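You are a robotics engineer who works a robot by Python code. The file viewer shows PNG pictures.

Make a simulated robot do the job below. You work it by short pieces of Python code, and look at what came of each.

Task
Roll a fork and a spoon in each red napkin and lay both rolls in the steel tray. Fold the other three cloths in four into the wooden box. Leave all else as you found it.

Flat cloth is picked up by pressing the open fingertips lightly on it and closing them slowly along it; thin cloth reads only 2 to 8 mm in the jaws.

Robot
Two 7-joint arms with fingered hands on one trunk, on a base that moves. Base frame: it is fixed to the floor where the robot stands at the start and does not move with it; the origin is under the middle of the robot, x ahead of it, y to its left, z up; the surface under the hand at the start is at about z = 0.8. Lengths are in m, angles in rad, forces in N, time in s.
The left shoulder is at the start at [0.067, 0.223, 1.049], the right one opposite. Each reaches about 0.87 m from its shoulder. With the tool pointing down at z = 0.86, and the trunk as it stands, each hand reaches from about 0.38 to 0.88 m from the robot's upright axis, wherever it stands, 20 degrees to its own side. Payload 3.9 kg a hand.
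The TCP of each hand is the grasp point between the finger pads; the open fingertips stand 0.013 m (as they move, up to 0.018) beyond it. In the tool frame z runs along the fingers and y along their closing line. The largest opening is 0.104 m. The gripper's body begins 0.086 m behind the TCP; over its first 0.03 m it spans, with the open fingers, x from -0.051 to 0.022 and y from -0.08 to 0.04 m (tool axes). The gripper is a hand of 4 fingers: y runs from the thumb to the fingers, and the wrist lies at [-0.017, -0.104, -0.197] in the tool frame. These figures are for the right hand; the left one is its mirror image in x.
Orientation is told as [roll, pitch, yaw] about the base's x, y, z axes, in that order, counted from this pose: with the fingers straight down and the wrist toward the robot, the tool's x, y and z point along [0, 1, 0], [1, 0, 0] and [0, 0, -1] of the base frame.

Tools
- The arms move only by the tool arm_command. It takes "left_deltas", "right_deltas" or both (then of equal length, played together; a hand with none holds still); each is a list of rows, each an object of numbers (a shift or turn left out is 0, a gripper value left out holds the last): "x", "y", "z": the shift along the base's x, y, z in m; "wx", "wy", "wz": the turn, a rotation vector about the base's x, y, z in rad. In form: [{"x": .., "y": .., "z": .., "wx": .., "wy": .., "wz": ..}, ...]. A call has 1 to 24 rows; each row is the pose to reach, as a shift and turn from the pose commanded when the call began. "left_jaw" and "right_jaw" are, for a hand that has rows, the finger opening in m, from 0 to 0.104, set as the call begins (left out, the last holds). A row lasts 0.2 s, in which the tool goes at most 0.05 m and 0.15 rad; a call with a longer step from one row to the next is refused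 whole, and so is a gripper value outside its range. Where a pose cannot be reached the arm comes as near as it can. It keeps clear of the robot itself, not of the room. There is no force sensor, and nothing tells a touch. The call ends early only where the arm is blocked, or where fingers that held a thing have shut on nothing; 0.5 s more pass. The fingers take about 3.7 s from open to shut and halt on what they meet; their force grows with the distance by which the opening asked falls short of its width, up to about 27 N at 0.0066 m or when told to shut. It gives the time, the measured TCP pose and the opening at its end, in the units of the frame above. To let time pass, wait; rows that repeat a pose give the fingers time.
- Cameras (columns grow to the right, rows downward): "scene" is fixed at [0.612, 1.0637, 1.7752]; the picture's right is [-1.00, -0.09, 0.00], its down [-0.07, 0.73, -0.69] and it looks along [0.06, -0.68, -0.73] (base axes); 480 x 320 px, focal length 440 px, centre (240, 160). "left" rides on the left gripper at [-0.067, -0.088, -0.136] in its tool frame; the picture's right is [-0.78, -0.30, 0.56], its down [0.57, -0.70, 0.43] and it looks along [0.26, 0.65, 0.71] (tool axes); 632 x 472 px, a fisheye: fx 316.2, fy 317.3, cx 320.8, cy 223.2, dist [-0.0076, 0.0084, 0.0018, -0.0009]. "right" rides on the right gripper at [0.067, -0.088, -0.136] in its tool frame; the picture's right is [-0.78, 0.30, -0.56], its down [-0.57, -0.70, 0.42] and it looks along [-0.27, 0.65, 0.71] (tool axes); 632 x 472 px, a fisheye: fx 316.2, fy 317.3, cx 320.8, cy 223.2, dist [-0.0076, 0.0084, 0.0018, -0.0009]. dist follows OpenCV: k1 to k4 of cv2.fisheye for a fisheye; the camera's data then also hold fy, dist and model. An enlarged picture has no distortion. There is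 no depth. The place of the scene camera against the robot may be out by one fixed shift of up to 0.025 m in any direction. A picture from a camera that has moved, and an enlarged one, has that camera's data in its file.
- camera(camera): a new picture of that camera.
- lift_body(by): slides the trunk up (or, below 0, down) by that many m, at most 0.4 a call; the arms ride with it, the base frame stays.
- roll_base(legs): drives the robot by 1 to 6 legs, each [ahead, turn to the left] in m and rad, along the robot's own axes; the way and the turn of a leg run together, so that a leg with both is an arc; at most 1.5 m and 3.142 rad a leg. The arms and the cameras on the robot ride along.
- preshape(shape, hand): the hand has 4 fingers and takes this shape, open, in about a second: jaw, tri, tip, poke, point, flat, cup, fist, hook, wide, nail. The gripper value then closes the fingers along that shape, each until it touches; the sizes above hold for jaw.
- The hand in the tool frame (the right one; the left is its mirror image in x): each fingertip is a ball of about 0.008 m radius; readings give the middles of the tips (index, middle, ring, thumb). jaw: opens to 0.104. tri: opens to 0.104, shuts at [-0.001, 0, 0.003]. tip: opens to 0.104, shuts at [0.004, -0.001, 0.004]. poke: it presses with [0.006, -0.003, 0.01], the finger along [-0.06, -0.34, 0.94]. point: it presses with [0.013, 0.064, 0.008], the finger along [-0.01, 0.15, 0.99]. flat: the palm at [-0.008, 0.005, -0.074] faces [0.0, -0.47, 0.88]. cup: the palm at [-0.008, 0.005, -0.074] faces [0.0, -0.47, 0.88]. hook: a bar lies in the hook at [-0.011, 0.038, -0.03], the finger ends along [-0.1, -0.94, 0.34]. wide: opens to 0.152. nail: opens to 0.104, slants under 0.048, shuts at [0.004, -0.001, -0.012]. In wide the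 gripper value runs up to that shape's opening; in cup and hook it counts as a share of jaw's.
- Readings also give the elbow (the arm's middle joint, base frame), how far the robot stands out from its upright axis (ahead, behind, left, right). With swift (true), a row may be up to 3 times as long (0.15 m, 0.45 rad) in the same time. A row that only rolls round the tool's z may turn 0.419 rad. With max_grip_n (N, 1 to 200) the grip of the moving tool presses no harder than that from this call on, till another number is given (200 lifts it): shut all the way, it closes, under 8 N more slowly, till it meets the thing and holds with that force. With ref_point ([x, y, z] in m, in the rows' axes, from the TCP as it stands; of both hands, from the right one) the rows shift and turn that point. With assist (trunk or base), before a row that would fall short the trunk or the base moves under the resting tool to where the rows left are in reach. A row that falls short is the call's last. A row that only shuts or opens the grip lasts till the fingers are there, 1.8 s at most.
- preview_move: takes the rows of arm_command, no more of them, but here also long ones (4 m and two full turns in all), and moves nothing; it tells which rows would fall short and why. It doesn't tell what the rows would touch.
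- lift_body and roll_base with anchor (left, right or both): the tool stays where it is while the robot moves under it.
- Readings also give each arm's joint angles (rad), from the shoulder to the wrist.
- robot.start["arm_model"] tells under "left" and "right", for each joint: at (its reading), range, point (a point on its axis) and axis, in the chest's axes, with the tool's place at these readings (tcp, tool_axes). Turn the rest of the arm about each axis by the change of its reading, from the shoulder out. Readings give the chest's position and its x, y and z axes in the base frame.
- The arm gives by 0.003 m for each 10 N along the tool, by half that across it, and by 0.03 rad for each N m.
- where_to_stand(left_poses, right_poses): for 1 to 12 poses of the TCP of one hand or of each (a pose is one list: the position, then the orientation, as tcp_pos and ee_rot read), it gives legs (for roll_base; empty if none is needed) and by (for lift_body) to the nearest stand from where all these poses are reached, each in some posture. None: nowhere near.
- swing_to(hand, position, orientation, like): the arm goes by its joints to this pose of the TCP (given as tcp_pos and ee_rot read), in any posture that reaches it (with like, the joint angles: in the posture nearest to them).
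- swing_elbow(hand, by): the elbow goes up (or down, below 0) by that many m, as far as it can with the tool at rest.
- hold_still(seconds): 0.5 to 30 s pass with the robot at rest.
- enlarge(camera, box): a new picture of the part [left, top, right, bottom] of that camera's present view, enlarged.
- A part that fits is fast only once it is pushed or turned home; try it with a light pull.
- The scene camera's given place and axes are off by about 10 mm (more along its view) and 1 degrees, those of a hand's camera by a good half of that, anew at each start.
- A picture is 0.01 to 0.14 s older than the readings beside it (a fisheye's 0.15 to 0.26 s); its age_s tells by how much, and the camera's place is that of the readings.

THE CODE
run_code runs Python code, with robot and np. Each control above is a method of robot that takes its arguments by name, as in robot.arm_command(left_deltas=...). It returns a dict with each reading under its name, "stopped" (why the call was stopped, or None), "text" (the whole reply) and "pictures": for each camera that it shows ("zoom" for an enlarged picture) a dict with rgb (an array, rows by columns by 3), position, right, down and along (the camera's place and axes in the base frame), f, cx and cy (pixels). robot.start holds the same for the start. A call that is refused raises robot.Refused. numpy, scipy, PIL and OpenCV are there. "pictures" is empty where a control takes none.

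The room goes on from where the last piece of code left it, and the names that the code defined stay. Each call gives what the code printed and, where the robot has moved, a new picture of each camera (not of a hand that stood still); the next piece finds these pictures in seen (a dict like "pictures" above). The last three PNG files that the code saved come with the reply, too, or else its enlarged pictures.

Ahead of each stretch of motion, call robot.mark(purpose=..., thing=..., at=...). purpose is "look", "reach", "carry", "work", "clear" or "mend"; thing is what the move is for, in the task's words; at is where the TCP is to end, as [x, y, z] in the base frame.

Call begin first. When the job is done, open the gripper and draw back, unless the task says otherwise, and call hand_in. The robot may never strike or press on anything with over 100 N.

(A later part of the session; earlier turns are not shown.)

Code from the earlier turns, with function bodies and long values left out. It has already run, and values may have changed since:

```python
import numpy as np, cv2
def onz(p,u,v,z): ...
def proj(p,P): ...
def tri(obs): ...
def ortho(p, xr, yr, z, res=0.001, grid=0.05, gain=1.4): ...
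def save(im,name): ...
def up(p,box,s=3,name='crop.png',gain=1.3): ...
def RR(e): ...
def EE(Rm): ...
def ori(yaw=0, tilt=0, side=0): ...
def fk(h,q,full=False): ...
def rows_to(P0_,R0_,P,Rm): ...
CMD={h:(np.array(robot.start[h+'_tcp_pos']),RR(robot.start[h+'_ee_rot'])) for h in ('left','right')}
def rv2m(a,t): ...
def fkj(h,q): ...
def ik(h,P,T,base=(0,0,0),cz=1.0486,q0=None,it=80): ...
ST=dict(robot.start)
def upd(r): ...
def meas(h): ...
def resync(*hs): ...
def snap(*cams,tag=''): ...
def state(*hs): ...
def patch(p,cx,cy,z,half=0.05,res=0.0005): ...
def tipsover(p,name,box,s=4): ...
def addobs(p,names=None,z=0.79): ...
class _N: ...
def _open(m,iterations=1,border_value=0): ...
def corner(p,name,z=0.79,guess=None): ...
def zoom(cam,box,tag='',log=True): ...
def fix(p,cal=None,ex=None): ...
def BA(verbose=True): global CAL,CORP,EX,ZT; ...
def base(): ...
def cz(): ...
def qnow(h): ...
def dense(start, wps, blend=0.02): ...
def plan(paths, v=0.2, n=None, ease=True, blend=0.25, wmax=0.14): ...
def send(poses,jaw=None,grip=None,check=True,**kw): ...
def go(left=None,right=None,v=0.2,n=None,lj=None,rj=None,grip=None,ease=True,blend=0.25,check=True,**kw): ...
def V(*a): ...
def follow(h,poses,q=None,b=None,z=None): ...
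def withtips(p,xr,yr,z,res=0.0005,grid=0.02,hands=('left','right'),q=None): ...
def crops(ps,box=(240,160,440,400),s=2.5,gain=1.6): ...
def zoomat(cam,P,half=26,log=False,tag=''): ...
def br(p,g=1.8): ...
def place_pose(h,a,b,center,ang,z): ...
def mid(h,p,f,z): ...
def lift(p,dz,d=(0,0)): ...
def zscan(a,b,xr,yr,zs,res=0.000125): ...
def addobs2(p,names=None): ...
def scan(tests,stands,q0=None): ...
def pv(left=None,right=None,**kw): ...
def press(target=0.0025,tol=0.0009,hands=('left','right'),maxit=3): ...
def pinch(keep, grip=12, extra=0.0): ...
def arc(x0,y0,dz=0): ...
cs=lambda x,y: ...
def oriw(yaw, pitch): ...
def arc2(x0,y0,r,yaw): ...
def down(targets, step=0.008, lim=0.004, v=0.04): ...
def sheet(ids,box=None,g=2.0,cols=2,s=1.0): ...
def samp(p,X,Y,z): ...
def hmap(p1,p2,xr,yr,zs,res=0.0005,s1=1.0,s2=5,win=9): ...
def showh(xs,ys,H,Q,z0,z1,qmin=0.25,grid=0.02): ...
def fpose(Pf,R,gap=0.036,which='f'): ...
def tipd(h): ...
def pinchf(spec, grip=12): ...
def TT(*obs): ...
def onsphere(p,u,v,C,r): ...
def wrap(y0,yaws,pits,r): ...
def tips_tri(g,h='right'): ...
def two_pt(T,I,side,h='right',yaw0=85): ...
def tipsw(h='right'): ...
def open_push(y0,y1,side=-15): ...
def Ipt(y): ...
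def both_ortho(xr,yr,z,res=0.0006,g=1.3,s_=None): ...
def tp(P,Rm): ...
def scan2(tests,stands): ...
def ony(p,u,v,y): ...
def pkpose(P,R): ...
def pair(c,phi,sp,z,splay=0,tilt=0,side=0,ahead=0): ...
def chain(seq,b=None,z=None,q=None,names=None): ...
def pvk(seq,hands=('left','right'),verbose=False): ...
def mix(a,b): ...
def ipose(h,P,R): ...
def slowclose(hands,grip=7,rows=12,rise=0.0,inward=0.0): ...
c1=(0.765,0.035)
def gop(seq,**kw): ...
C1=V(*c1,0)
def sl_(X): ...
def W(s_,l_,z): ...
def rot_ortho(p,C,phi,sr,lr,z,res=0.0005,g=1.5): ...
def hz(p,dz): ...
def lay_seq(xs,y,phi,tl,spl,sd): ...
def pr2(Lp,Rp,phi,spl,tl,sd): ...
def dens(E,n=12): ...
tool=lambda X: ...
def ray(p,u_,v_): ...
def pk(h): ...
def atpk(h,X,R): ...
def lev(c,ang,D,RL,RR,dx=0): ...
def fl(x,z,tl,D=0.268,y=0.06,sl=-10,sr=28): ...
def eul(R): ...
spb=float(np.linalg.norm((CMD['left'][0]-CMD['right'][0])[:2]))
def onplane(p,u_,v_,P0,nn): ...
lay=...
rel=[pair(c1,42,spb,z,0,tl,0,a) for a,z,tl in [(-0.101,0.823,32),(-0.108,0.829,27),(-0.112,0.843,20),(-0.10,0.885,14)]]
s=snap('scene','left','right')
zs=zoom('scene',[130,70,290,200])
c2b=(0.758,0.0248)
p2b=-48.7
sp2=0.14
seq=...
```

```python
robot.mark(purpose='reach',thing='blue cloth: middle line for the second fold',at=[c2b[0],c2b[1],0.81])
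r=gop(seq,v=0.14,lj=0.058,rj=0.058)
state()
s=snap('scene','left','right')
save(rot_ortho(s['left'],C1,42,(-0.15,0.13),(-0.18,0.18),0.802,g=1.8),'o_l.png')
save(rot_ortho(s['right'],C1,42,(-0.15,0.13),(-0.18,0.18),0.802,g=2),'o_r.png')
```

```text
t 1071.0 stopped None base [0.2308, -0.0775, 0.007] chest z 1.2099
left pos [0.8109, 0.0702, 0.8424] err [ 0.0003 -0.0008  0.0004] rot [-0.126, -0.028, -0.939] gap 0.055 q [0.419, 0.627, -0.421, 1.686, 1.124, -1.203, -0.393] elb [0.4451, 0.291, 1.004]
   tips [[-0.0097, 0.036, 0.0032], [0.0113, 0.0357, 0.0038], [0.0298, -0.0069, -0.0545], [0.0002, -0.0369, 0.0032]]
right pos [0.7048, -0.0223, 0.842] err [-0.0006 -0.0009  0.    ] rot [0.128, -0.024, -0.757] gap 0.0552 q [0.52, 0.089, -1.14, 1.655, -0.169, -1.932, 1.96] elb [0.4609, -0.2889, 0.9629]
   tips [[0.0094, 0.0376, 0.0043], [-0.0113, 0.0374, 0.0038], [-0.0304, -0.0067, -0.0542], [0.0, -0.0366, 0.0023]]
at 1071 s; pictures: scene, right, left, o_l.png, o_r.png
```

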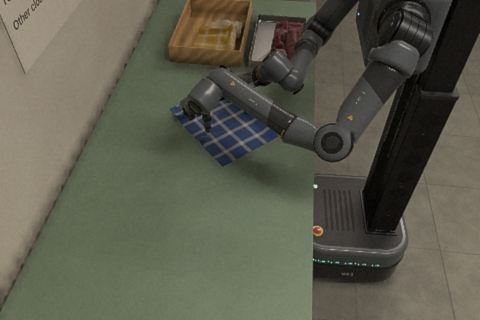

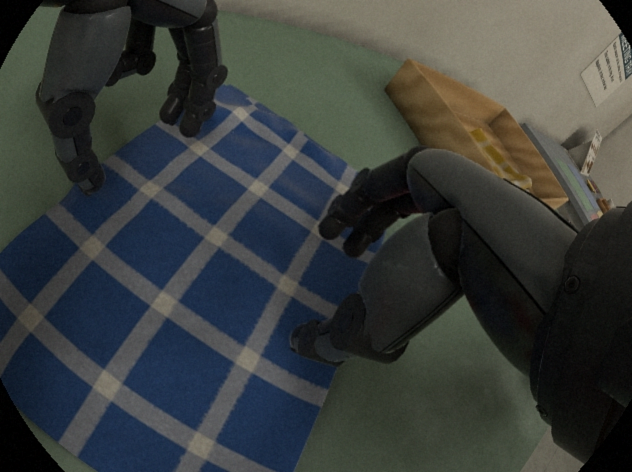

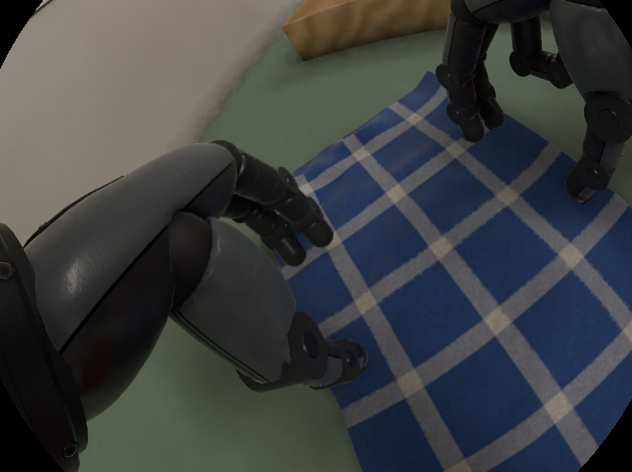

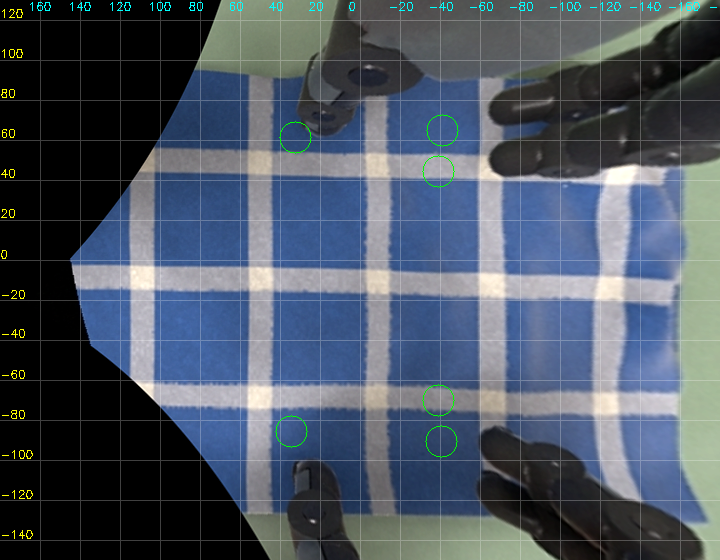

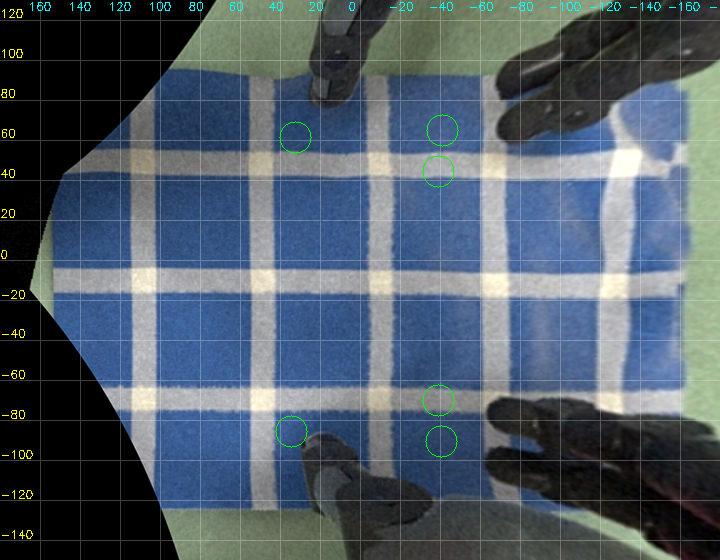

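```python
t0=pair(c2b,p2b,sp2,0.818,5,1.5,7.5); t1=pair(c2b,p2b,sp2,0.808,5,1.5,7.5); t1['right']=(t1['right'][0]+V(0,0,0.0028),t1['right'][1])
r=gop([t0,t1],v=0.05)
press(0.003)
state()
ok=all(0.002<ST[h+'_tcp_pos'][2]-CMD[h][0][2]<0.0042 for h in ('left','right'))
print(ok)
if ok:
    robot.mark(purpose='work',thing='blue cloth: pinch the middle line',at=[c2b[0]+0.018,c2b[1]-0.021,0.812])
    pinchf({'left':('f',None),'right':('f',None)},grip=10)
    state()
zl=zoom('left',[250,190,430,370]); zr=zoom('right',[210,190,390,370])
save(br(zl,1.9),'z_l.png'); save(br(zr,2.2),'z_r.png')
zs=zoom('scene',[130,70,290,200]); save(rot_ortho(zs,C1,42,(-0.15,0.2),(-0.22,0.22),0.80),'o.png')
```

```text
press {'left': (np.float64(0.8112), np.float64(0.0032)), 'right': (np.float64(0.8131), np.float64(0.0023))}
t 1072.5 stopped None base [0.2308, -0.0775, 0.007] chest z 1.2111
left pos [0.8111, 0.0702, 0.8112] err [ 0.0005 -0.0008  0.0032] rot [-0.122, -0.028, -0.937] gap 0.0552 q [0.405, 0.6, -0.447, 1.616, 1.108, -1.145, -0.445] elb [0.4419, 0.2841, 0.999]
   tips [[-0.0097, 0.036, 0.0032], [0.0113, 0.0357, 0.0038], [0.0298, -0.0069, -0.0545], [0.0003, -0.038, 0.0019]]
right pos [0.7052, -0.0219, 0.8131] err [-0.0002 -0.0005  0.0023] rot [0.131, -0.028, -0.758] gap 0.0556 q [0.51, 0.099, -1.176, 1.592, -0.166, -1.861, 2.007] elb [0.458, -0.2918, 0.9619]
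   tips [[0.0094, 0.0376, 0.0043], [-0.0113, 0.0374, 0.0038], [-0.0304, -0.0067, -0.0542], [0.0, -0.0366, 0.0023]]
True
left tips (np.float64(0.0174), np.float64(0.0167)) pos [0.8265, 0.0491, 0.8115]
right tips (np.float64(0.0185), np.float64(0.0181)) pos [0.7243, -0.0409, 0.8145]
t 1075.2 stopped None base [0.2309, -0.0775, 0.007] chest z 1.2109
left pos [0.8265, 0.0491, 0.8115] err [ 0.0002 -0.0005  0.0028] rot [-0.122, -0.028, -0.937] gap 0.0 q [0.466, 0.552, -0.48, 1.55, 1.086, -1.134, -0.429] elb [0.4599, 0.2691, 1.0]
   tips [[-0.0068, 0.0031, 0.0039], [0.0111, 0.0024, 0.0039], [0.0301, -0.0076, -0.0555], [-0.0001, -0.0143, 0.0034]]
right pos [0.7243, -0.0409, 0.8145] err [-0.0005 -0.001   0.003 ] rot [0.133, -0.029, -0.766] gap 0.0 q [0.515, 0.138, -1.134, 1.599, -0.155, -1.833, 1.979] elb [0.462, -0.3032, 0.964]
   tips [[0.0071, 0.0043, 0.0035], [-0.0114, 0.0039, 0.0037], [-0.0304, -0.0067, -0.0542], [-0.0001, -0.0142, 0.0041]]
at 1075 s; pictures: scene, right, left, z_l.png, z_r.png, o.png
```

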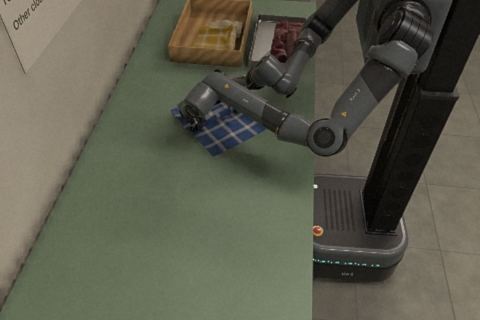

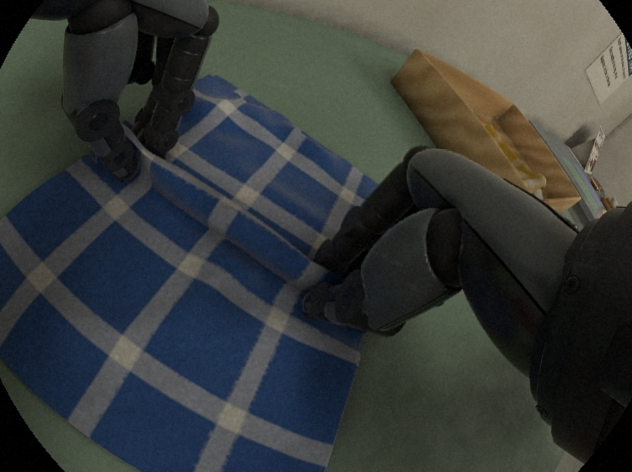

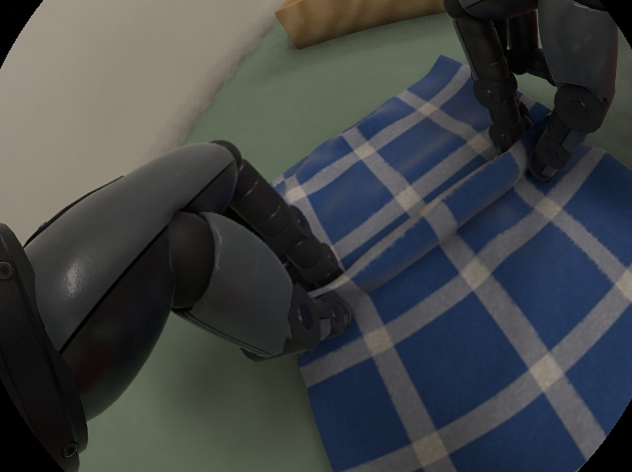

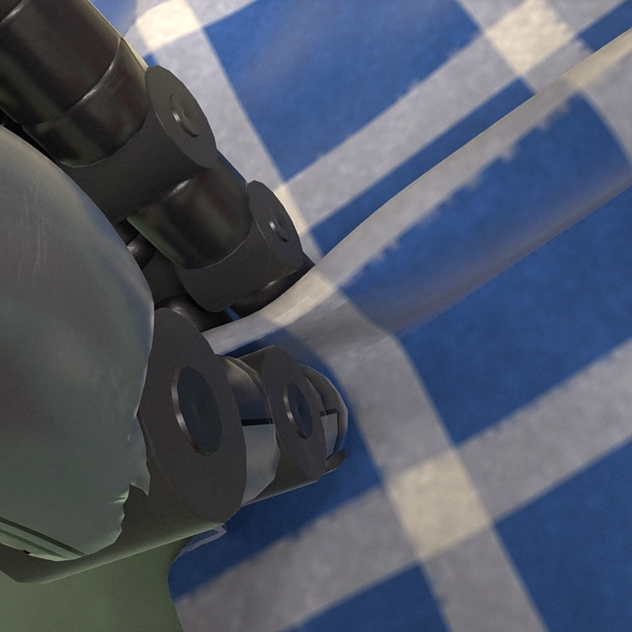

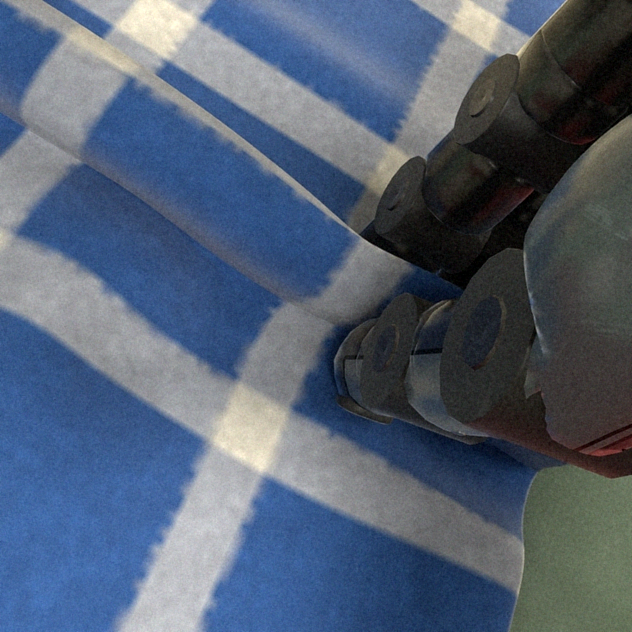

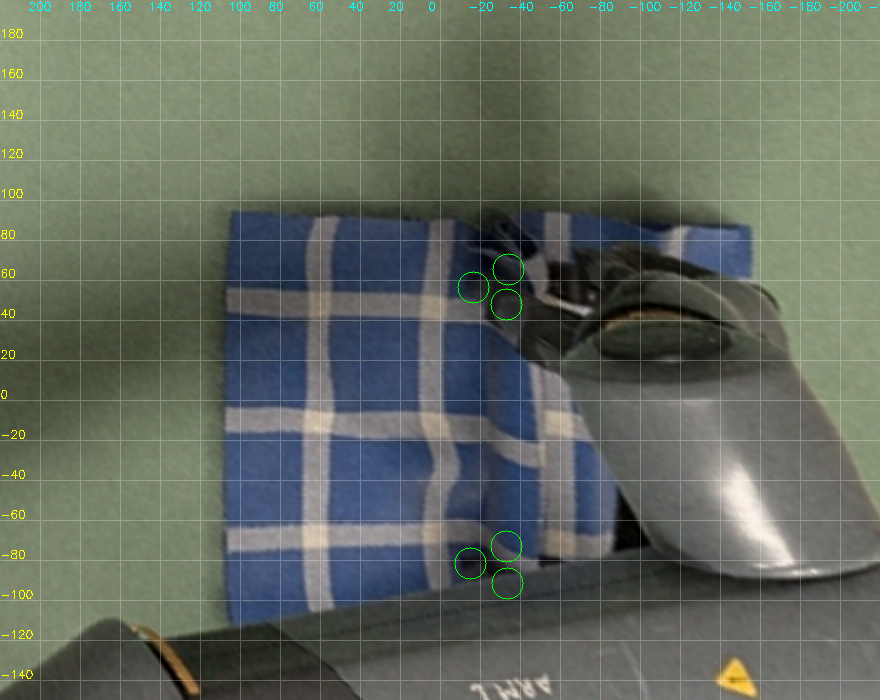

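```python
cc=0.5*(CMD['left'][0]+CMD['right'][0]); sp2=float(np.linalg.norm((CMD['left'][0]-CMD['right'][0])[:2])); print(cc,sp2)
c0=(cc[0],cc[1])
up=[pair(c0,p2b,sp2,0.85,5,1.5,7.5),pair(c0,p2b+1,sp2,0.95,5,4,7.5),pair((cc[0]+0.012,cc[1]-0.03),-43,sp2,1.02,5,8,8)]
car=[pair((0.83,-0.15),-25,sp2,1.04,6,15,9),pair((0.905,-0.36),-8,sp2,1.04,9,26,11),pair((0.925,-0.424),-4,sp2,1.015,10,32,12)]
pv(left=[q_['left'] for q_ in up+car],right=[q_['right'] for q_ in up+car])
robot.mark(purpose='work',thing='blue cloth: second fold',at=[float(cc[0]+0.012),float(cc[1]-0.03),1.02])
r=gop(up,v=0.1,grip=12)
print(tipd('left'),tipd('right'))
zs=zoom('scene',[130,0,290,160]); save(br(zs,1.5),'z_s.png')
```

```text
[0.7756 0.0048 0.8101] 0.1353460298837805
19 every row is in reach
(np.float64(0.0172), np.float64(0.0165)) (np.float64(0.0177), np.float64(0.0173))
at 1080 s; pictures: scene, right, left, z_s.png
```

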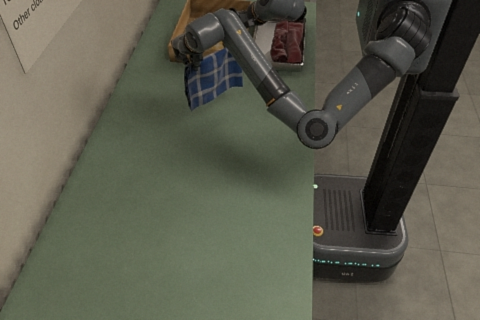

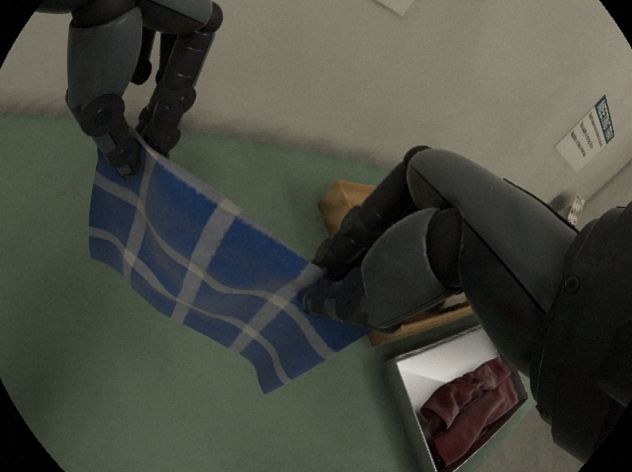

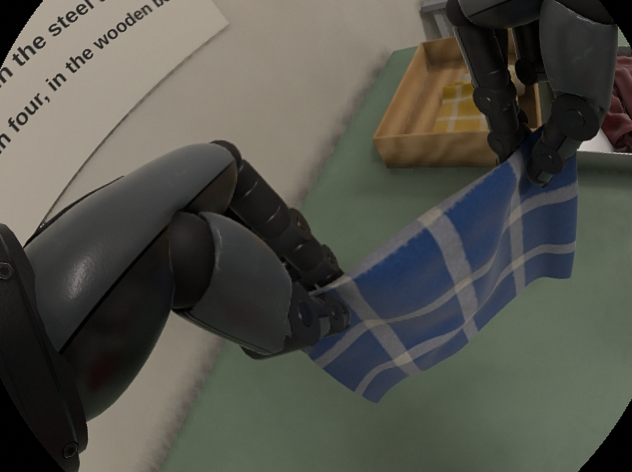

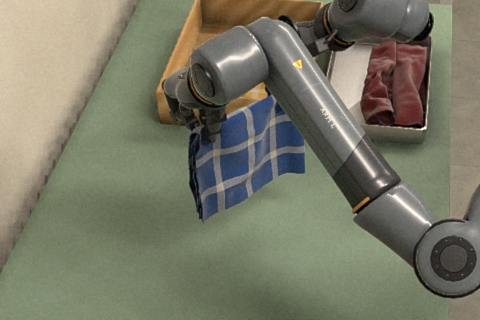

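```python
robot.mark(purpose='carry',thing='blue cloth, folded in four, to the wooden box',at=[0.79,-0.424,0.85])
r=gop(car,v=0.14)
state(); print(tipd('left'),tipd('right'))
robot.hold_still(seconds=0.5)
s=snap('scene','left','right')
zs=zoom('scene',[160,0,280,80]); save(br(zs,1.5),'z_s.png')
save(ortho(fix(s['left']),(0.68,1.02),(-0.7,-0.26),0.82,res=0.0006,gain=1.8),'o_l.png')
save(ortho(fix(s['right']),(0.68,1.02),(-0.7,-0.26),0.82,res=0.0006,gain=2),'o_r.png')
```

```text
t 1084.5 stopped None base [0.2308, -0.0775, 0.007] chest z 1.2111
left pos [0.9294, -0.3567, 1.0155] err [-0.0003 -0.0002  0.0005] rot [-0.098, -0.55, -0.283] gap 0.0 q [1.29, -0.108, -1.223, 0.824, 0.012, -0.787, 1.47] elb [0.5672, 0.0218, 1.1251]
   tips [[-0.0062, 0.0044, 0.0043], [0.0115, 0.0037, 0.0042], [0.0293, -0.0052, -0.0651], [0.0006, -0.0129, 0.0029]]
right pos [0.9198, -0.4926, 1.0142] err [-0.0005 -0.0011 -0.0008] rot [0.105, -0.548, 0.132] gap 0.0 q [0.482, 1.445, -0.775, 1.442, -0.457, 0.134, 2.037] elb [0.3961, -0.58, 1.181]
   tips [[0.0074, 0.0046, 0.0051], [-0.0114, 0.0039, 0.0037], [-0.0306, -0.0053, -0.064], [0.0003, -0.0131, 0.0041]]
(np.float64(0.0173), np.float64(0.0166)) (np.float64(0.0177), np.float64(0.017))
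at 1085 s; pictures: scene, right, left, z_s.png, o_l.png, o_r.png
```

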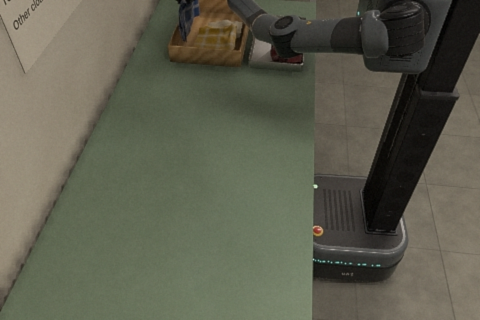

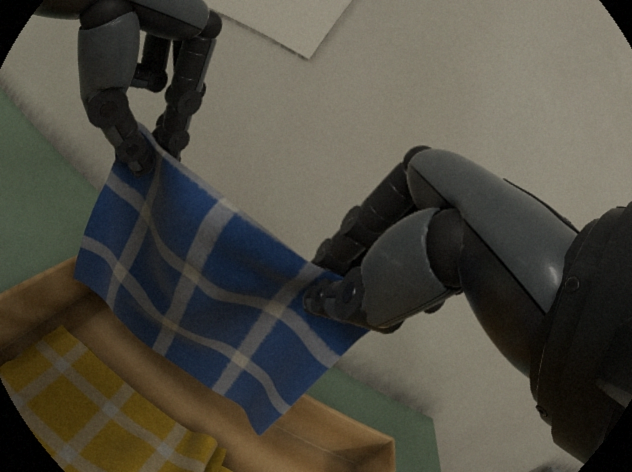

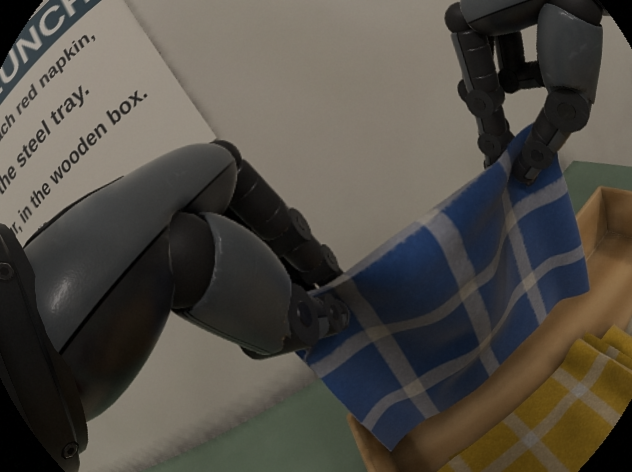

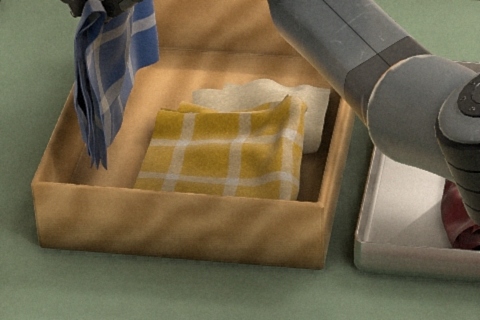

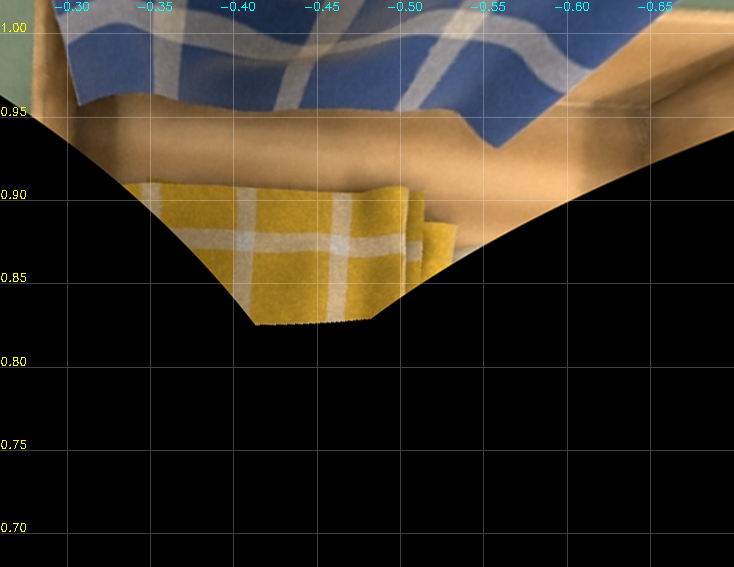

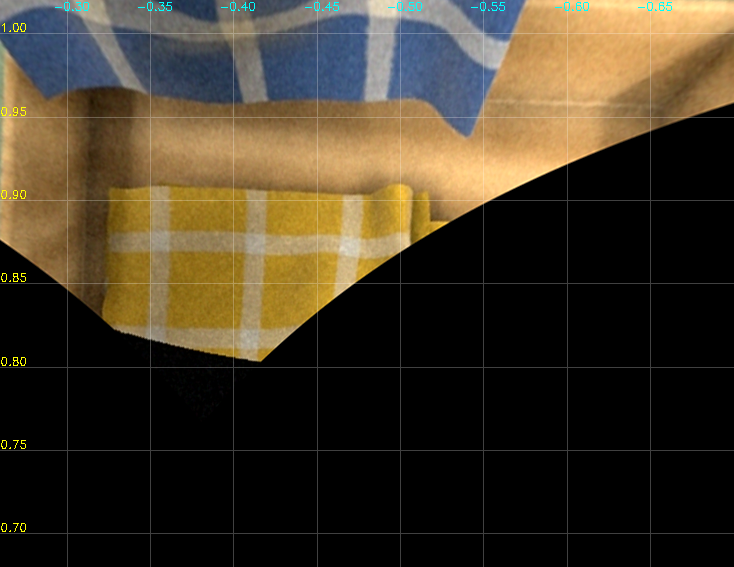

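```python
print('hem L',TT((s['left'],391,451),(s['right'],76,277)))
print('hem R',TT((s['left'],589,292),(s['right'],260,434)))
print('hem m',TT((s['left'],487,373),(s['right'],158,352)))
print('y1',TT((s['left'],530,437),(s['right'],113,406)))
print('y2',TT((s['left'],583,389),(s['right'],168,450)))
print('y3',TT((s['left'],580,339),(s['right'],212,436)))
```

```text
hem L (array([ 0.9854, -0.3205,  0.8442]), [0.0051, 0.0051])
hem R (array([ 0.9832, -0.5417,  0.8216]), [0.0064, 0.0064])
hem m (array([ 0.9818, -0.4211,  0.8353]), [0.002, 0.002])
y1 (array([ 0.9582, -0.416 ,  0.7824]), [0.0018, 0.0018])
y2 (array([ 0.9591, -0.4783,  0.7756]), [0.0051, 0.0051])
y3 (array([ 0.97  , -0.5042,  0.8048]), [0.006, 0.006])
at 1085 s; pictures: none, as the robot has not moved
```

```python
print('hem L',TT((s['left'],391,451),(zs,106,168)), TT((s['right'],76,277),(zs,106,168)))
print('hem R',TT((s['left'],589,292),(zs,158,61)),TT((s['right'],260,434),(zs,158,61)))
print('y1',TT((s['left'],530,437),(zs,182,143)),TT((s['right'],113,406),(zs,182,143)))
print('y2',TT((s['left'],583,389),(zs,182,143)),TT((s['right'],168,450),(zs,182,143)))
print(s['left']['position'],s['right']['position'])
zs2=zoom('scene',[170,0,250,54]); save(br(zs2,1.5),'z_s.png')
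```

```text
hem L (array([ 0.9334, -0.3247,  0.8797]), [0.0139, 0.0139]) (array([ 0.9395, -0.3395,  0.8738]), [0.0183, 0.0183])
hem R (array([ 0.9051, -0.475 ,  0.9083]), [0.0157, 0.0157]) (array([ 0.9115, -0.5173,  0.8811]), [0.0125, 0.0125])
y1 (array([ 0.8823, -0.3953,  0.8709]), [0.0236, 0.0236]) (array([ 0.8857, -0.4237,  0.8522]), [0.0219, 0.0219])
y2 (array([ 0.893 , -0.4431,  0.8453]), [0.0279, 0.0279]) (array([ 0.8948, -0.4699,  0.8254]), [0.0238, 0.0238])
[ 0.7716 -0.3679  1.0896] [ 0.7649 -0.461   1.0895]
at 1085 s; pictures: z_s.png
```

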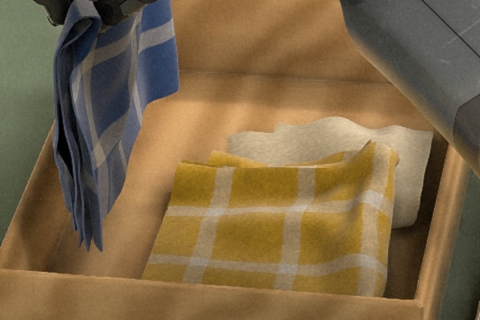

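```python
for z in (0.82,0.84):
    print(z,onz(fix(zs),182,143,z),onz(fix(zs2),215,212,z),onz(fix(s['left']),583,389,z),onz(fix(s['right']),168,450,z))
print(TT((s['left'],583,389),(zs2,215,212)),TT((s['right'],168,450),(zs2,215,212)))
print(zs['position'],zs['f'],zs['cx'],zs['cy'],zs['along'],zs2['f'],zs2['cx'],zs2['cy'],zs2['along'])
s=snap('scene','left','right')
print(TT((s['left'],583,389),(zs2,215,212)),TT((s['right'],168,450),(zs2,215,212)))
save(ortho(fix(zs2),(0.68,1.02),(-0.7,-0.26),0.82,res=0.0006,gain=1.5),'o.png')
save(br(s['left'],1.6),'c_l.png');save(br(s['right'],1.9),'c_r.png')
```

```text
0.82 [ 0.873 -0.454  0.82 ] [ 0.8719 -0.4539  0.82  ] [ 0.9392 -0.4635  0.82  ] [ 0.9257 -0.4752  0.82  ]
0.84 [ 0.8676 -0.4215  0.84  ] [ 0.8665 -0.4214  0.84  ] [ 0.9276 -0.4562  0.84  ] [ 0.9133 -0.4741  0.84  ]
(array([ 0.8922, -0.4427,  0.8458]), [0.0284, 0.0284]) (array([ 0.894 , -0.4697,  0.8257]), [0.0243, 0.0243])
[0.612  1.0637 1.7752] 1758.4 320.0 640.0 [ 0.062  -0.6823 -0.7285] 2605.0 417.8 948.1 [ 0.062  -0.6823 -0.7285]
(array([ 0.8922, -0.4427,  0.8458]), [0.0284, 0.0284]) (array([ 0.894 , -0.4697,  0.8257]), [0.0243, 0.0243])
at 1085 s; pictures: o.png, c_l.png, c_r.png
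```

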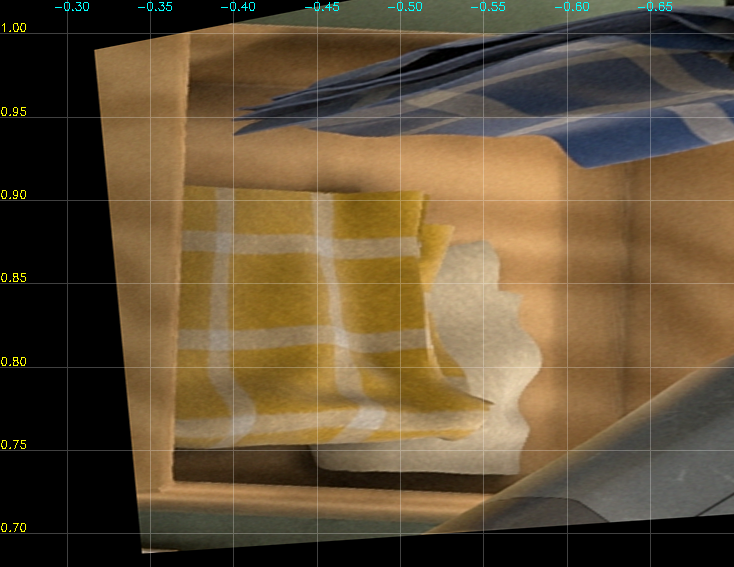

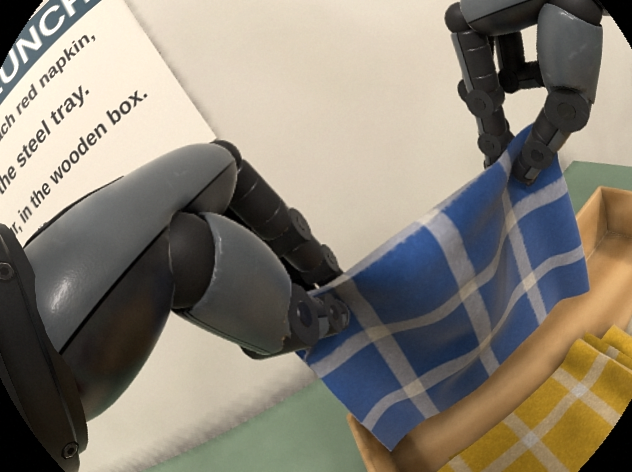

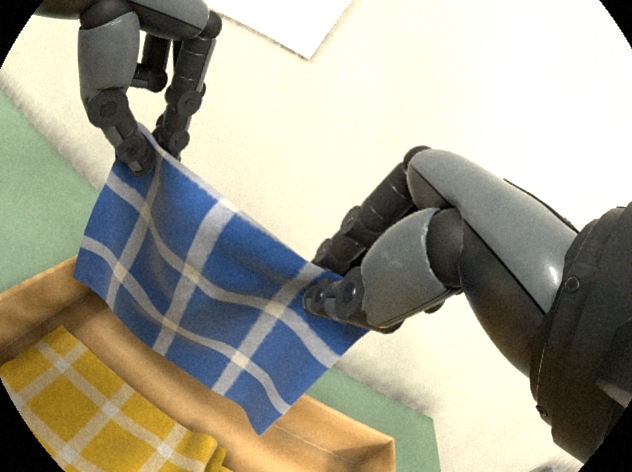

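```python
import cv2
def ray(p,u_,v_):
    if p.get('model')=='fisheye' and p.get('dist') is not None:
        K=np.array([[p['f'],0,p['cx']],[0,p.get('fy',p['f']),p['cy']],[0,0,1.]])
        q_=cv2.fisheye.undistortPoints(np.array([[[u_,v_]]],float),K,np.array(p['dist'],float))[0,0]
        a_,b_=q_
    else: a_,b_=(u_-p['cx'])/p['f'],(v_-p['cy'])/p['f']
    d_=np.array(p['along'])+a_*np.array(p['right'])+b_*np.array(p['down'])
    return np.array(p['position']),d_/np.linalg.norm(d_)
print('y2',TT((s['left'],583,389),(zs2,215,212)),TT((s['right'],168,450),(zs2,215,212)))
print('y1',TT((s['left'],530,437),(zs2,198,268)),TT((s['right'],113,406),(zs2,198,268)))
print('hem L',TT((s['left'],391,451),(zs2,102,251)), TT((s['right'],76,277),(zs2,102,251)))
print('hem R',TT((s['left'],589,292),(zs2,179,91)),TT((s['right'],260,434),(zs2,179,91)))
print('y3',TT((s['left'],580,339),(zs2,177,164)),TT((s['right'],212,436),(zs2,177,164)))
```

```text
y2 (array([ 0.8742, -0.47  ,  0.8099]), [0.0004, 0.0004]) (array([ 0.8765, -0.4722,  0.8094]), [0.0017, 0.0017])
y1 (array([ 0.8799, -0.4103,  0.8052]), [0.002, 0.002]) (array([ 0.8812, -0.4111,  0.8055]), [0.0033, 0.0033])
hem L (array([ 0.9218, -0.3188,  0.8724]), [0.0008, 0.0008]) (array([ 0.9233, -0.3219,  0.8711]), [0.0019, 0.0019])
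hem R (array([ 0.903 , -0.5211,  0.8688]), [0.0001, 0.0001]) (array([ 0.9057, -0.5269,  0.8671]), [0.0023, 0.0023])
y3 (array([ 0.9035, -0.5017,  0.8254]), [0.0007, 0.0007]) (array([ 0.9045, -0.4984,  0.8284]), [0.0012, 0.0012])
at 1085 s; pictures: none, as the robot has not moved
```

```python
layb=[pr2((0.947,-0.360,0.98),(0.955,-0.495,0.98),0,10,32,12),
      pr2((0.943,-0.360,0.958),(0.955,-0.495,0.96),1,10,32,12),
      pr2((0.902,-0.360,0.943),(0.900,-0.495,0.947),-2,9,29,11),
      pr2((0.850,-0.359,0.897),(0.844,-0.494,0.905),-3,7,22,9),
      pr2((0.803,-0.358,0.851),(0.795,-0.493,0.866),-3,6,15,8)]
pv(left=[q_['left'] for q_ in layb],right=[q_['right'] for q_ in layb])
print([np.round(np.linalg.norm(q_['left'][0]-q_['right'][0]),4) for q_ in layb])
print(eul(CMD['left'][1]),eul(layb[0]['left'][1]),eul(CMD['right'][1]),eul(layb[0]['right'][1]))
```

```text
8 every row is in reach
[np.float64(0.1352), np.float64(0.1355), np.float64(0.1351), np.float64(0.1354), np.float64(0.1361)]
[-15.7  31.5  -5.8] [-11.7  31.5  -5.8] [ 7.7 31.5  5.8] [11.7 31.5  5.8]
at 1085 s; pictures: scene
```

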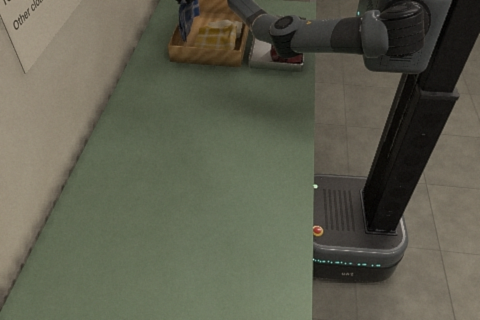

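```python
r=gop(layb[:3],v=0.07)
state(); print(tipd('left'),tipd('right'))
zs2=zoom('scene',[170,0,250,60]); save(br(zs2,1.5),'z_s.png')
zl=zoom('left',[330,170,632,472]); save(br(zl,1.8),'z_l.png')
zr=zoom('right',[40,170,342,472]); save(br(zr,2.0),'z_r.png')
```

```text
PREVIEW: left hand would fall short: row 5, 6 (row 5: the arm would meet the robot's body; short by 0.006 m and 0.0 rad; another posture of the arm reaches the last pose; with assist the robot looks for a place from which the rows are in reach)
left fingertips at the last pose, as now bent (base frame): [[0.906, -0.369, 0.943], [0.91, -0.351, 0.941], [0.877, -0.317, 0.995], [0.893, -0.358, 0.935]]
right fingertips at the last pose, as now bent (base frame): [[0.904, -0.488, 0.945], [0.907, -0.505, 0.944], [0.872, -0.537, 0.997], [0.89, -0.496, 0.937]]
Traceback (most recent call last):
  File "code435", line 1, in <module>
    r=gop(layb[:3],v=0.07)
  File "code350", line 5, in gop
    def gop(seq,**kw): return go(left=[p['left'] for p in seq],right=[p['right'] for p in seq],**kw)
                              ~~^^^^^^^^^^^^^^^^^^^^^^^^^^^^^^^^^^^^^^^^^^^^^^^^^^^^^^^^^^^^^^^^^^^^
  File "code16", line 46, in go
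    return send(plan(paths,v,n,ease,blend),jaw,grip,check,**kw)
  File "code16", line 32, in send
    if 'short' in t: print('PREVIEW:',t); raise RuntimeError('out of reach')
                                          ^^^^^^^^^^^^^^^^^^^^^^^^^^^^^^^^^^
RuntimeError: out of reach
at 1085 s; pictures: scene
```

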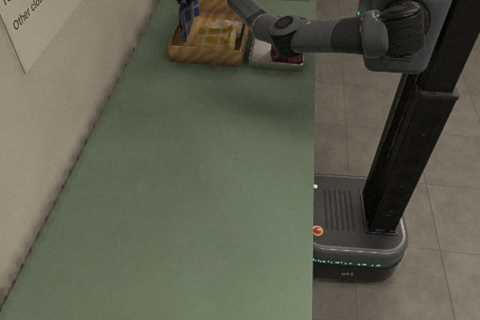

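```python
def mk(xl,spl,tl,sd,y=-0.360):
    return [pr2((xl,y,0.98),(0.955,y-0.135,0.98),0,spl,tl,sd),
      pr2((xl-0.003,y,0.958),(0.955,y-0.134,0.96),1,spl,tl,sd),
      pr2((0.902,y,0.943),(0.900,y-0.135,0.947),-2,spl-1,tl-3,sd-1),
      pr2((0.850,y+0.001,0.897),(0.844,y-0.134,0.905),-3,7,22,9),
      pr2((0.803,y+0.002,0.851),(0.795,y-0.133,0.866),-3,6,15,8)]
for xl,spl,tl,sd,y in [(0.937,10,32,12,-0.358),(0.93,10,32,12,-0.358),(0.945,12,37,14,-0.358),(0.94,13,36,16,-0.358),(0.947,14,38,18,-0.36)]:
    L_=mk(xl,spl,tl,sd,y); print(xl,spl,tl,sd,y)
    pv(left=[q_['left'] for q_ in L_[:3]],right=[q_['right'] for q_ in L_[:3]],v=0.07)
    pv(left=[q_['left'] for q_ in L_],right=[q_['right'] for q_ in L_],v=0.07)
```

```text
0.937 10 32 12 -0.358
11 every row is in reach
20 every row is in reach
0.93 10 32 12 -0.358
11 every row is in reach
20 every row is in reach
0.945 12 37 14 -0.358
11 every row is in reach
20 every row is in reach
0.94 13 36 16 -0.358
11 every row is in reach
20 every row is in reach
0.947 14 38 18 -0.36
11 every row is in reach
20 every row is in reach
at 1085 s; pictures: scene
```

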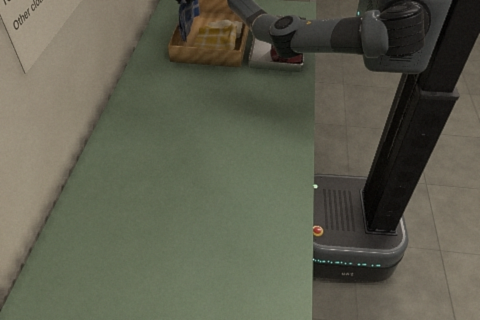

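```python
layb=mk(0.942,11,35,13,-0.358)
r=gop(layb[:3],v=0.07)
state(); print(tipd('left'),tipd('right'))
zs2=zoom('scene',[170,0,250,60]); save(br(zs2,1.5),'z_s.png')
zl=zoom('left',[330,170,632,472]); save(br(zl,1.8),'z_l.png')
zr=zoom('right',[40,170,342,472]); save(br(zr,2.0),'z_r.png')
```

```text
t 1087.8 stopped None base [0.2309, -0.0775, 0.007] chest z 1.211
left pos [0.9022, -0.3588, 0.9429] err [ 0.0002 -0.0008 -0.0001] rot [-0.099, -0.55, -0.244] gap 0.0 q [1.381, -0.082, -1.67, 0.846, 0.113, -0.81, 1.897] elb [0.573, 0.024, 1.1379]
   tips [[-0.0062, 0.0044, 0.0043], [0.0115, 0.0037, 0.0042], [0.0293, -0.0052, -0.0651], [0.0006, -0.0129, 0.0029]]
right pos [0.9002, -0.4935, 0.9465] err [ 0.0002 -0.0005 -0.0005] rot [0.103, -0.552, 0.174] gap 0.0 q [0.258, 1.26, -0.56, 1.396, -0.452, 0.182, 1.801] elb [0.3791, -0.571, 1.12]
   tips [[0.0074, 0.0046, 0.0051], [-0.0114, 0.0039, 0.0037], [-0.0306, -0.0053, -0.064], [0.0003, -0.0131, 0.0041]]
(np.float64(0.0173), np.float64(0.0166)) (np.float64(0.0177), np.float64(0.017))
at 1088 s; pictures: scene, right, left, z_s.png, z_l.png, z_r.png
```

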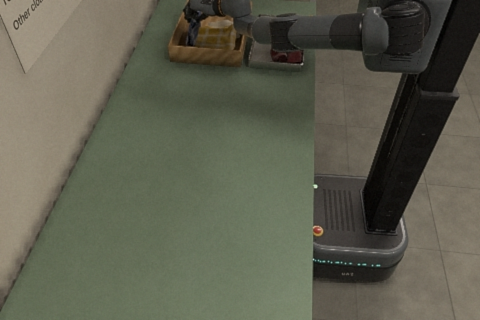

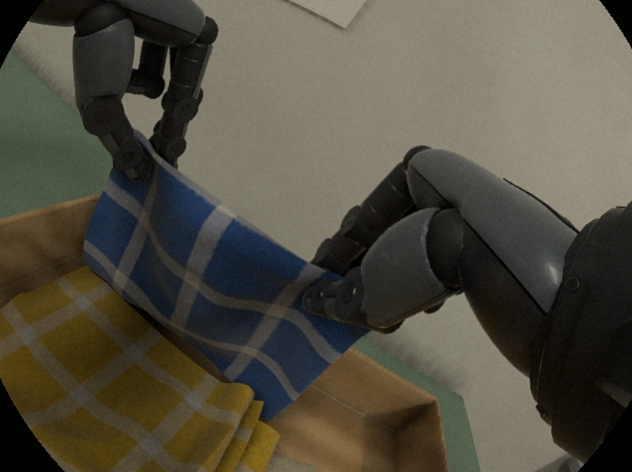

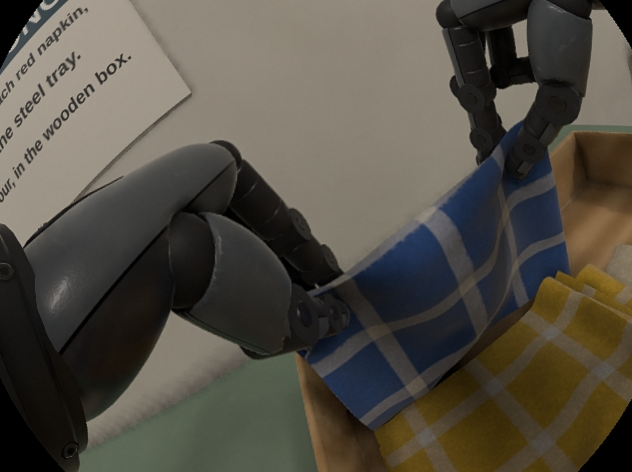

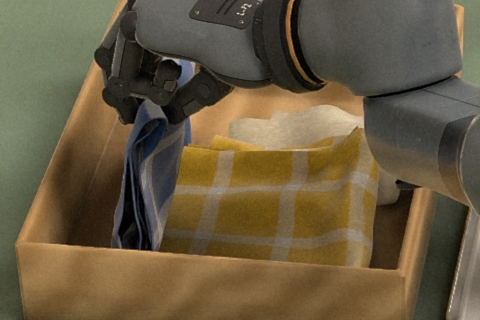

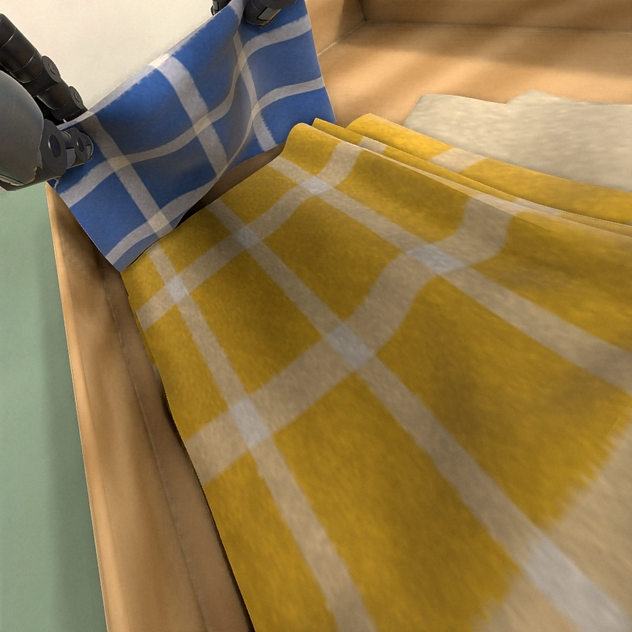

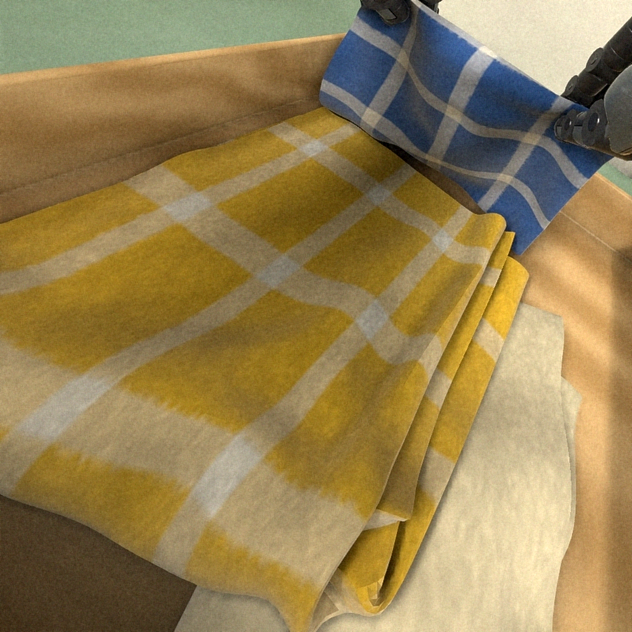

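```python
r=gop(layb[3:],v=0.07)
state(); print(tipd('left'),tipd('right'))
zs2=zoom('scene',[170,0,250,60]); save(br(zs2,1.5),'z_s.png')
s=snap('left','right')
save(br(s['left'],1.6),'c_l.png');save(br(s['right'],1.8),'c_r.png')
```

```text
t 1094.3 stopped None base [0.2308, -0.0775, 0.007] chest z 1.2106
left pos [0.8029, -0.3572, 0.8524] err [-0.0001 -0.0012  0.0014] rot [-0.11, -0.267, -0.162] gap 0.0 q [1.358, -0.101, -1.772, 1.054, 0.403, -0.997, 1.925] elb [0.568, 0.022, 1.128]
   tips [[-0.0062, 0.0044, 0.0043], [0.0115, 0.0037, 0.0042], [0.0293, -0.0052, -0.0651], [0.0006, -0.0129, 0.0029]]
right pos [0.7946, -0.4923, 0.8657] err [-0.0004 -0.0013 -0.0003] rot [0.11, -0.26, 0.059] gap 0.0 q [0.202, 1.569, -0.869, 1.691, -0.379, -0.038, 2.019] elb [0.349, -0.5919, 1.1941]
   tips [[0.0074, 0.0046, 0.0051], [-0.0114, 0.0039, 0.0037], [-0.0306, -0.0053, -0.064], [-0.0005, -0.0127, 0.0041]]
(np.float64(0.0173), np.float64(0.0166)) (np.float64(0.0173), np.float64(0.0166))
at 1094 s; pictures: scene, right, left, z_s.png, c_l.png, c_r.png
```

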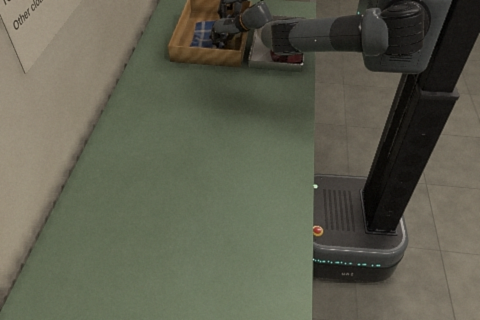

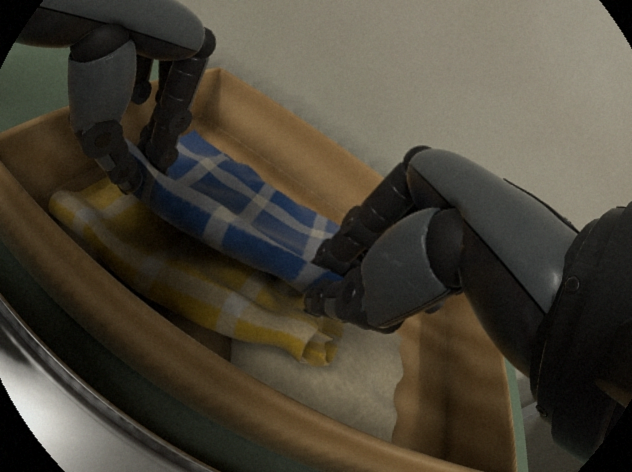

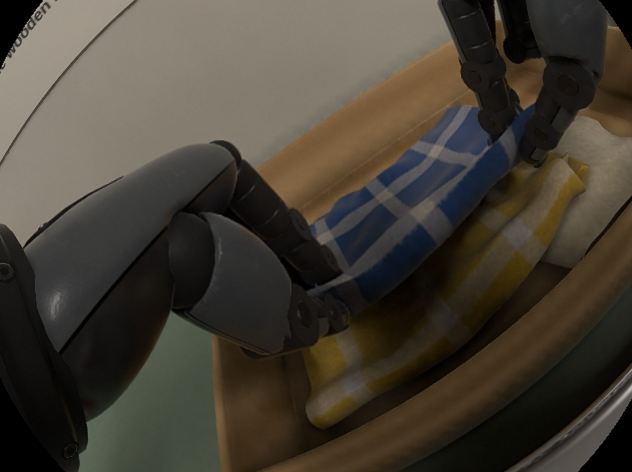

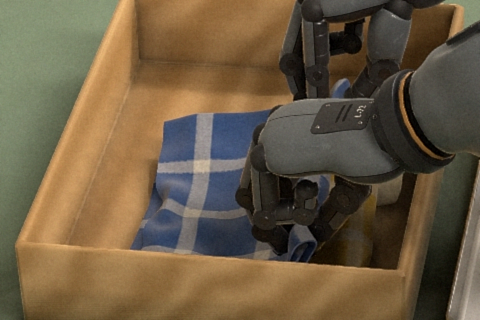

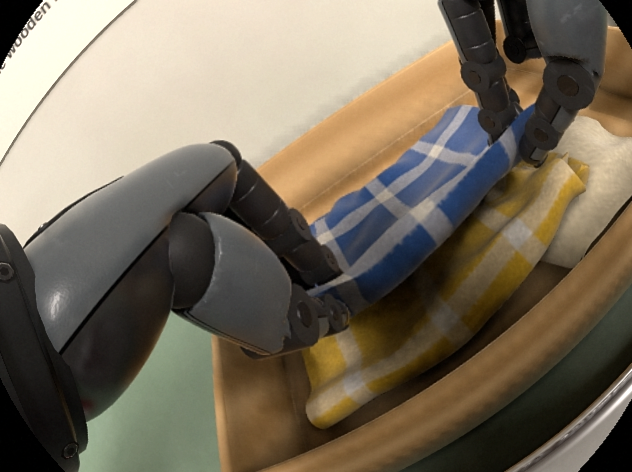

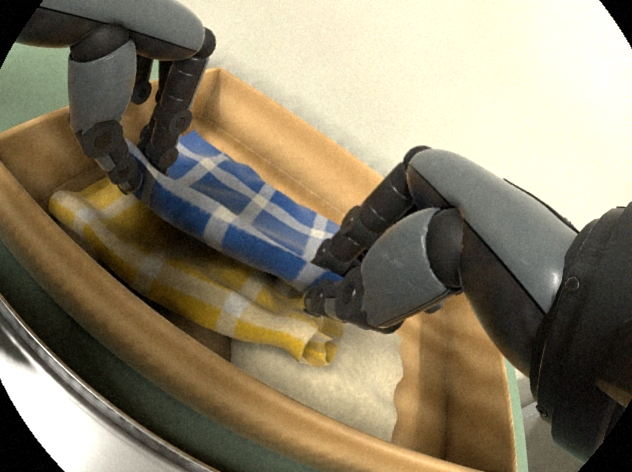

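```python
rel=[pr2((0.797,-0.356,0.850),(0.788,-0.491,0.864),-3,6,15,8),
     pr2((0.787,-0.355,0.854),(0.779,-0.490,0.867),-3,6,16,8),
     pr2((0.780,-0.353,0.872),(0.772,-0.490,0.885),-3,6,16,8),
     pr2((0.782,-0.345,0.92),(0.772,-0.490,0.93),-3,6,16,9)]
pv(left=[q_['left'] for q_ in rel],right=[q_['right'] for q_ in rel],n=13)
```

```text
13 every row is in reach
at 1094 s; pictures: scene
```

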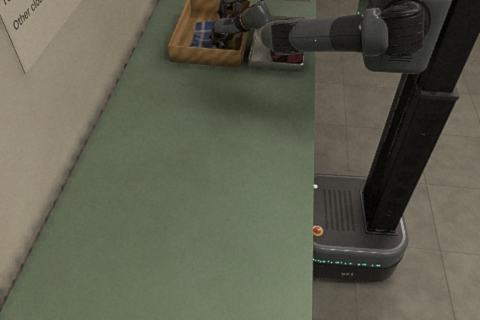

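```python
robot.mark(purpose='clear',thing='blue cloth: let go in the wooden box',at=[0.777,-0.418,0.925])
r=gop(rel,n=14,lj=0.032,rj=0.032)
state()
zs2=zoom('scene',[170,0,250,60]); save(br(zs2,1.5),'z_s.png')
s=snap('left','right')
save(br(s['left'],1.6),'c_l.png');save(br(s['right'],1.8),'c_r.png')
```

```text
t 1097.6 stopped None base [0.2308, -0.0775, 0.007] chest z 1.2114
left pos [0.7828, -0.3453, 0.9211] err [ 0.0008 -0.0003  0.0011] rot [-0.126, -0.279, -0.166] gap 0.0326 q [1.429, 0.063, -1.662, 1.37, 0.414, -1.157, 1.904] elb [0.5919, 0.058, 1.1601]
   tips [[-0.0085, 0.0249, 0.0041], [0.0108, 0.0236, 0.0037], [0.0306, -0.0072, -0.0545], [-0.0003, -0.0246, 0.0032]]
right pos [0.7718, -0.4909, 0.9292] err [-0.0002 -0.0009 -0.0008] rot [0.129, -0.274, 0.054] gap 0.0336 q [-0.166, 1.749, -0.466, 1.847, -0.342, -0.012, 2.094] elb [0.3188, -0.5929, 1.2459]
   tips [[0.0096, 0.0246, 0.0034], [-0.0109, 0.0238, 0.0032], [-0.0294, -0.0065, -0.0539], [0.0007, -0.0249, 0.0027]]
at 1098 s; pictures: scene, right, left, z_s.png, c_l.png, c_r.png
```

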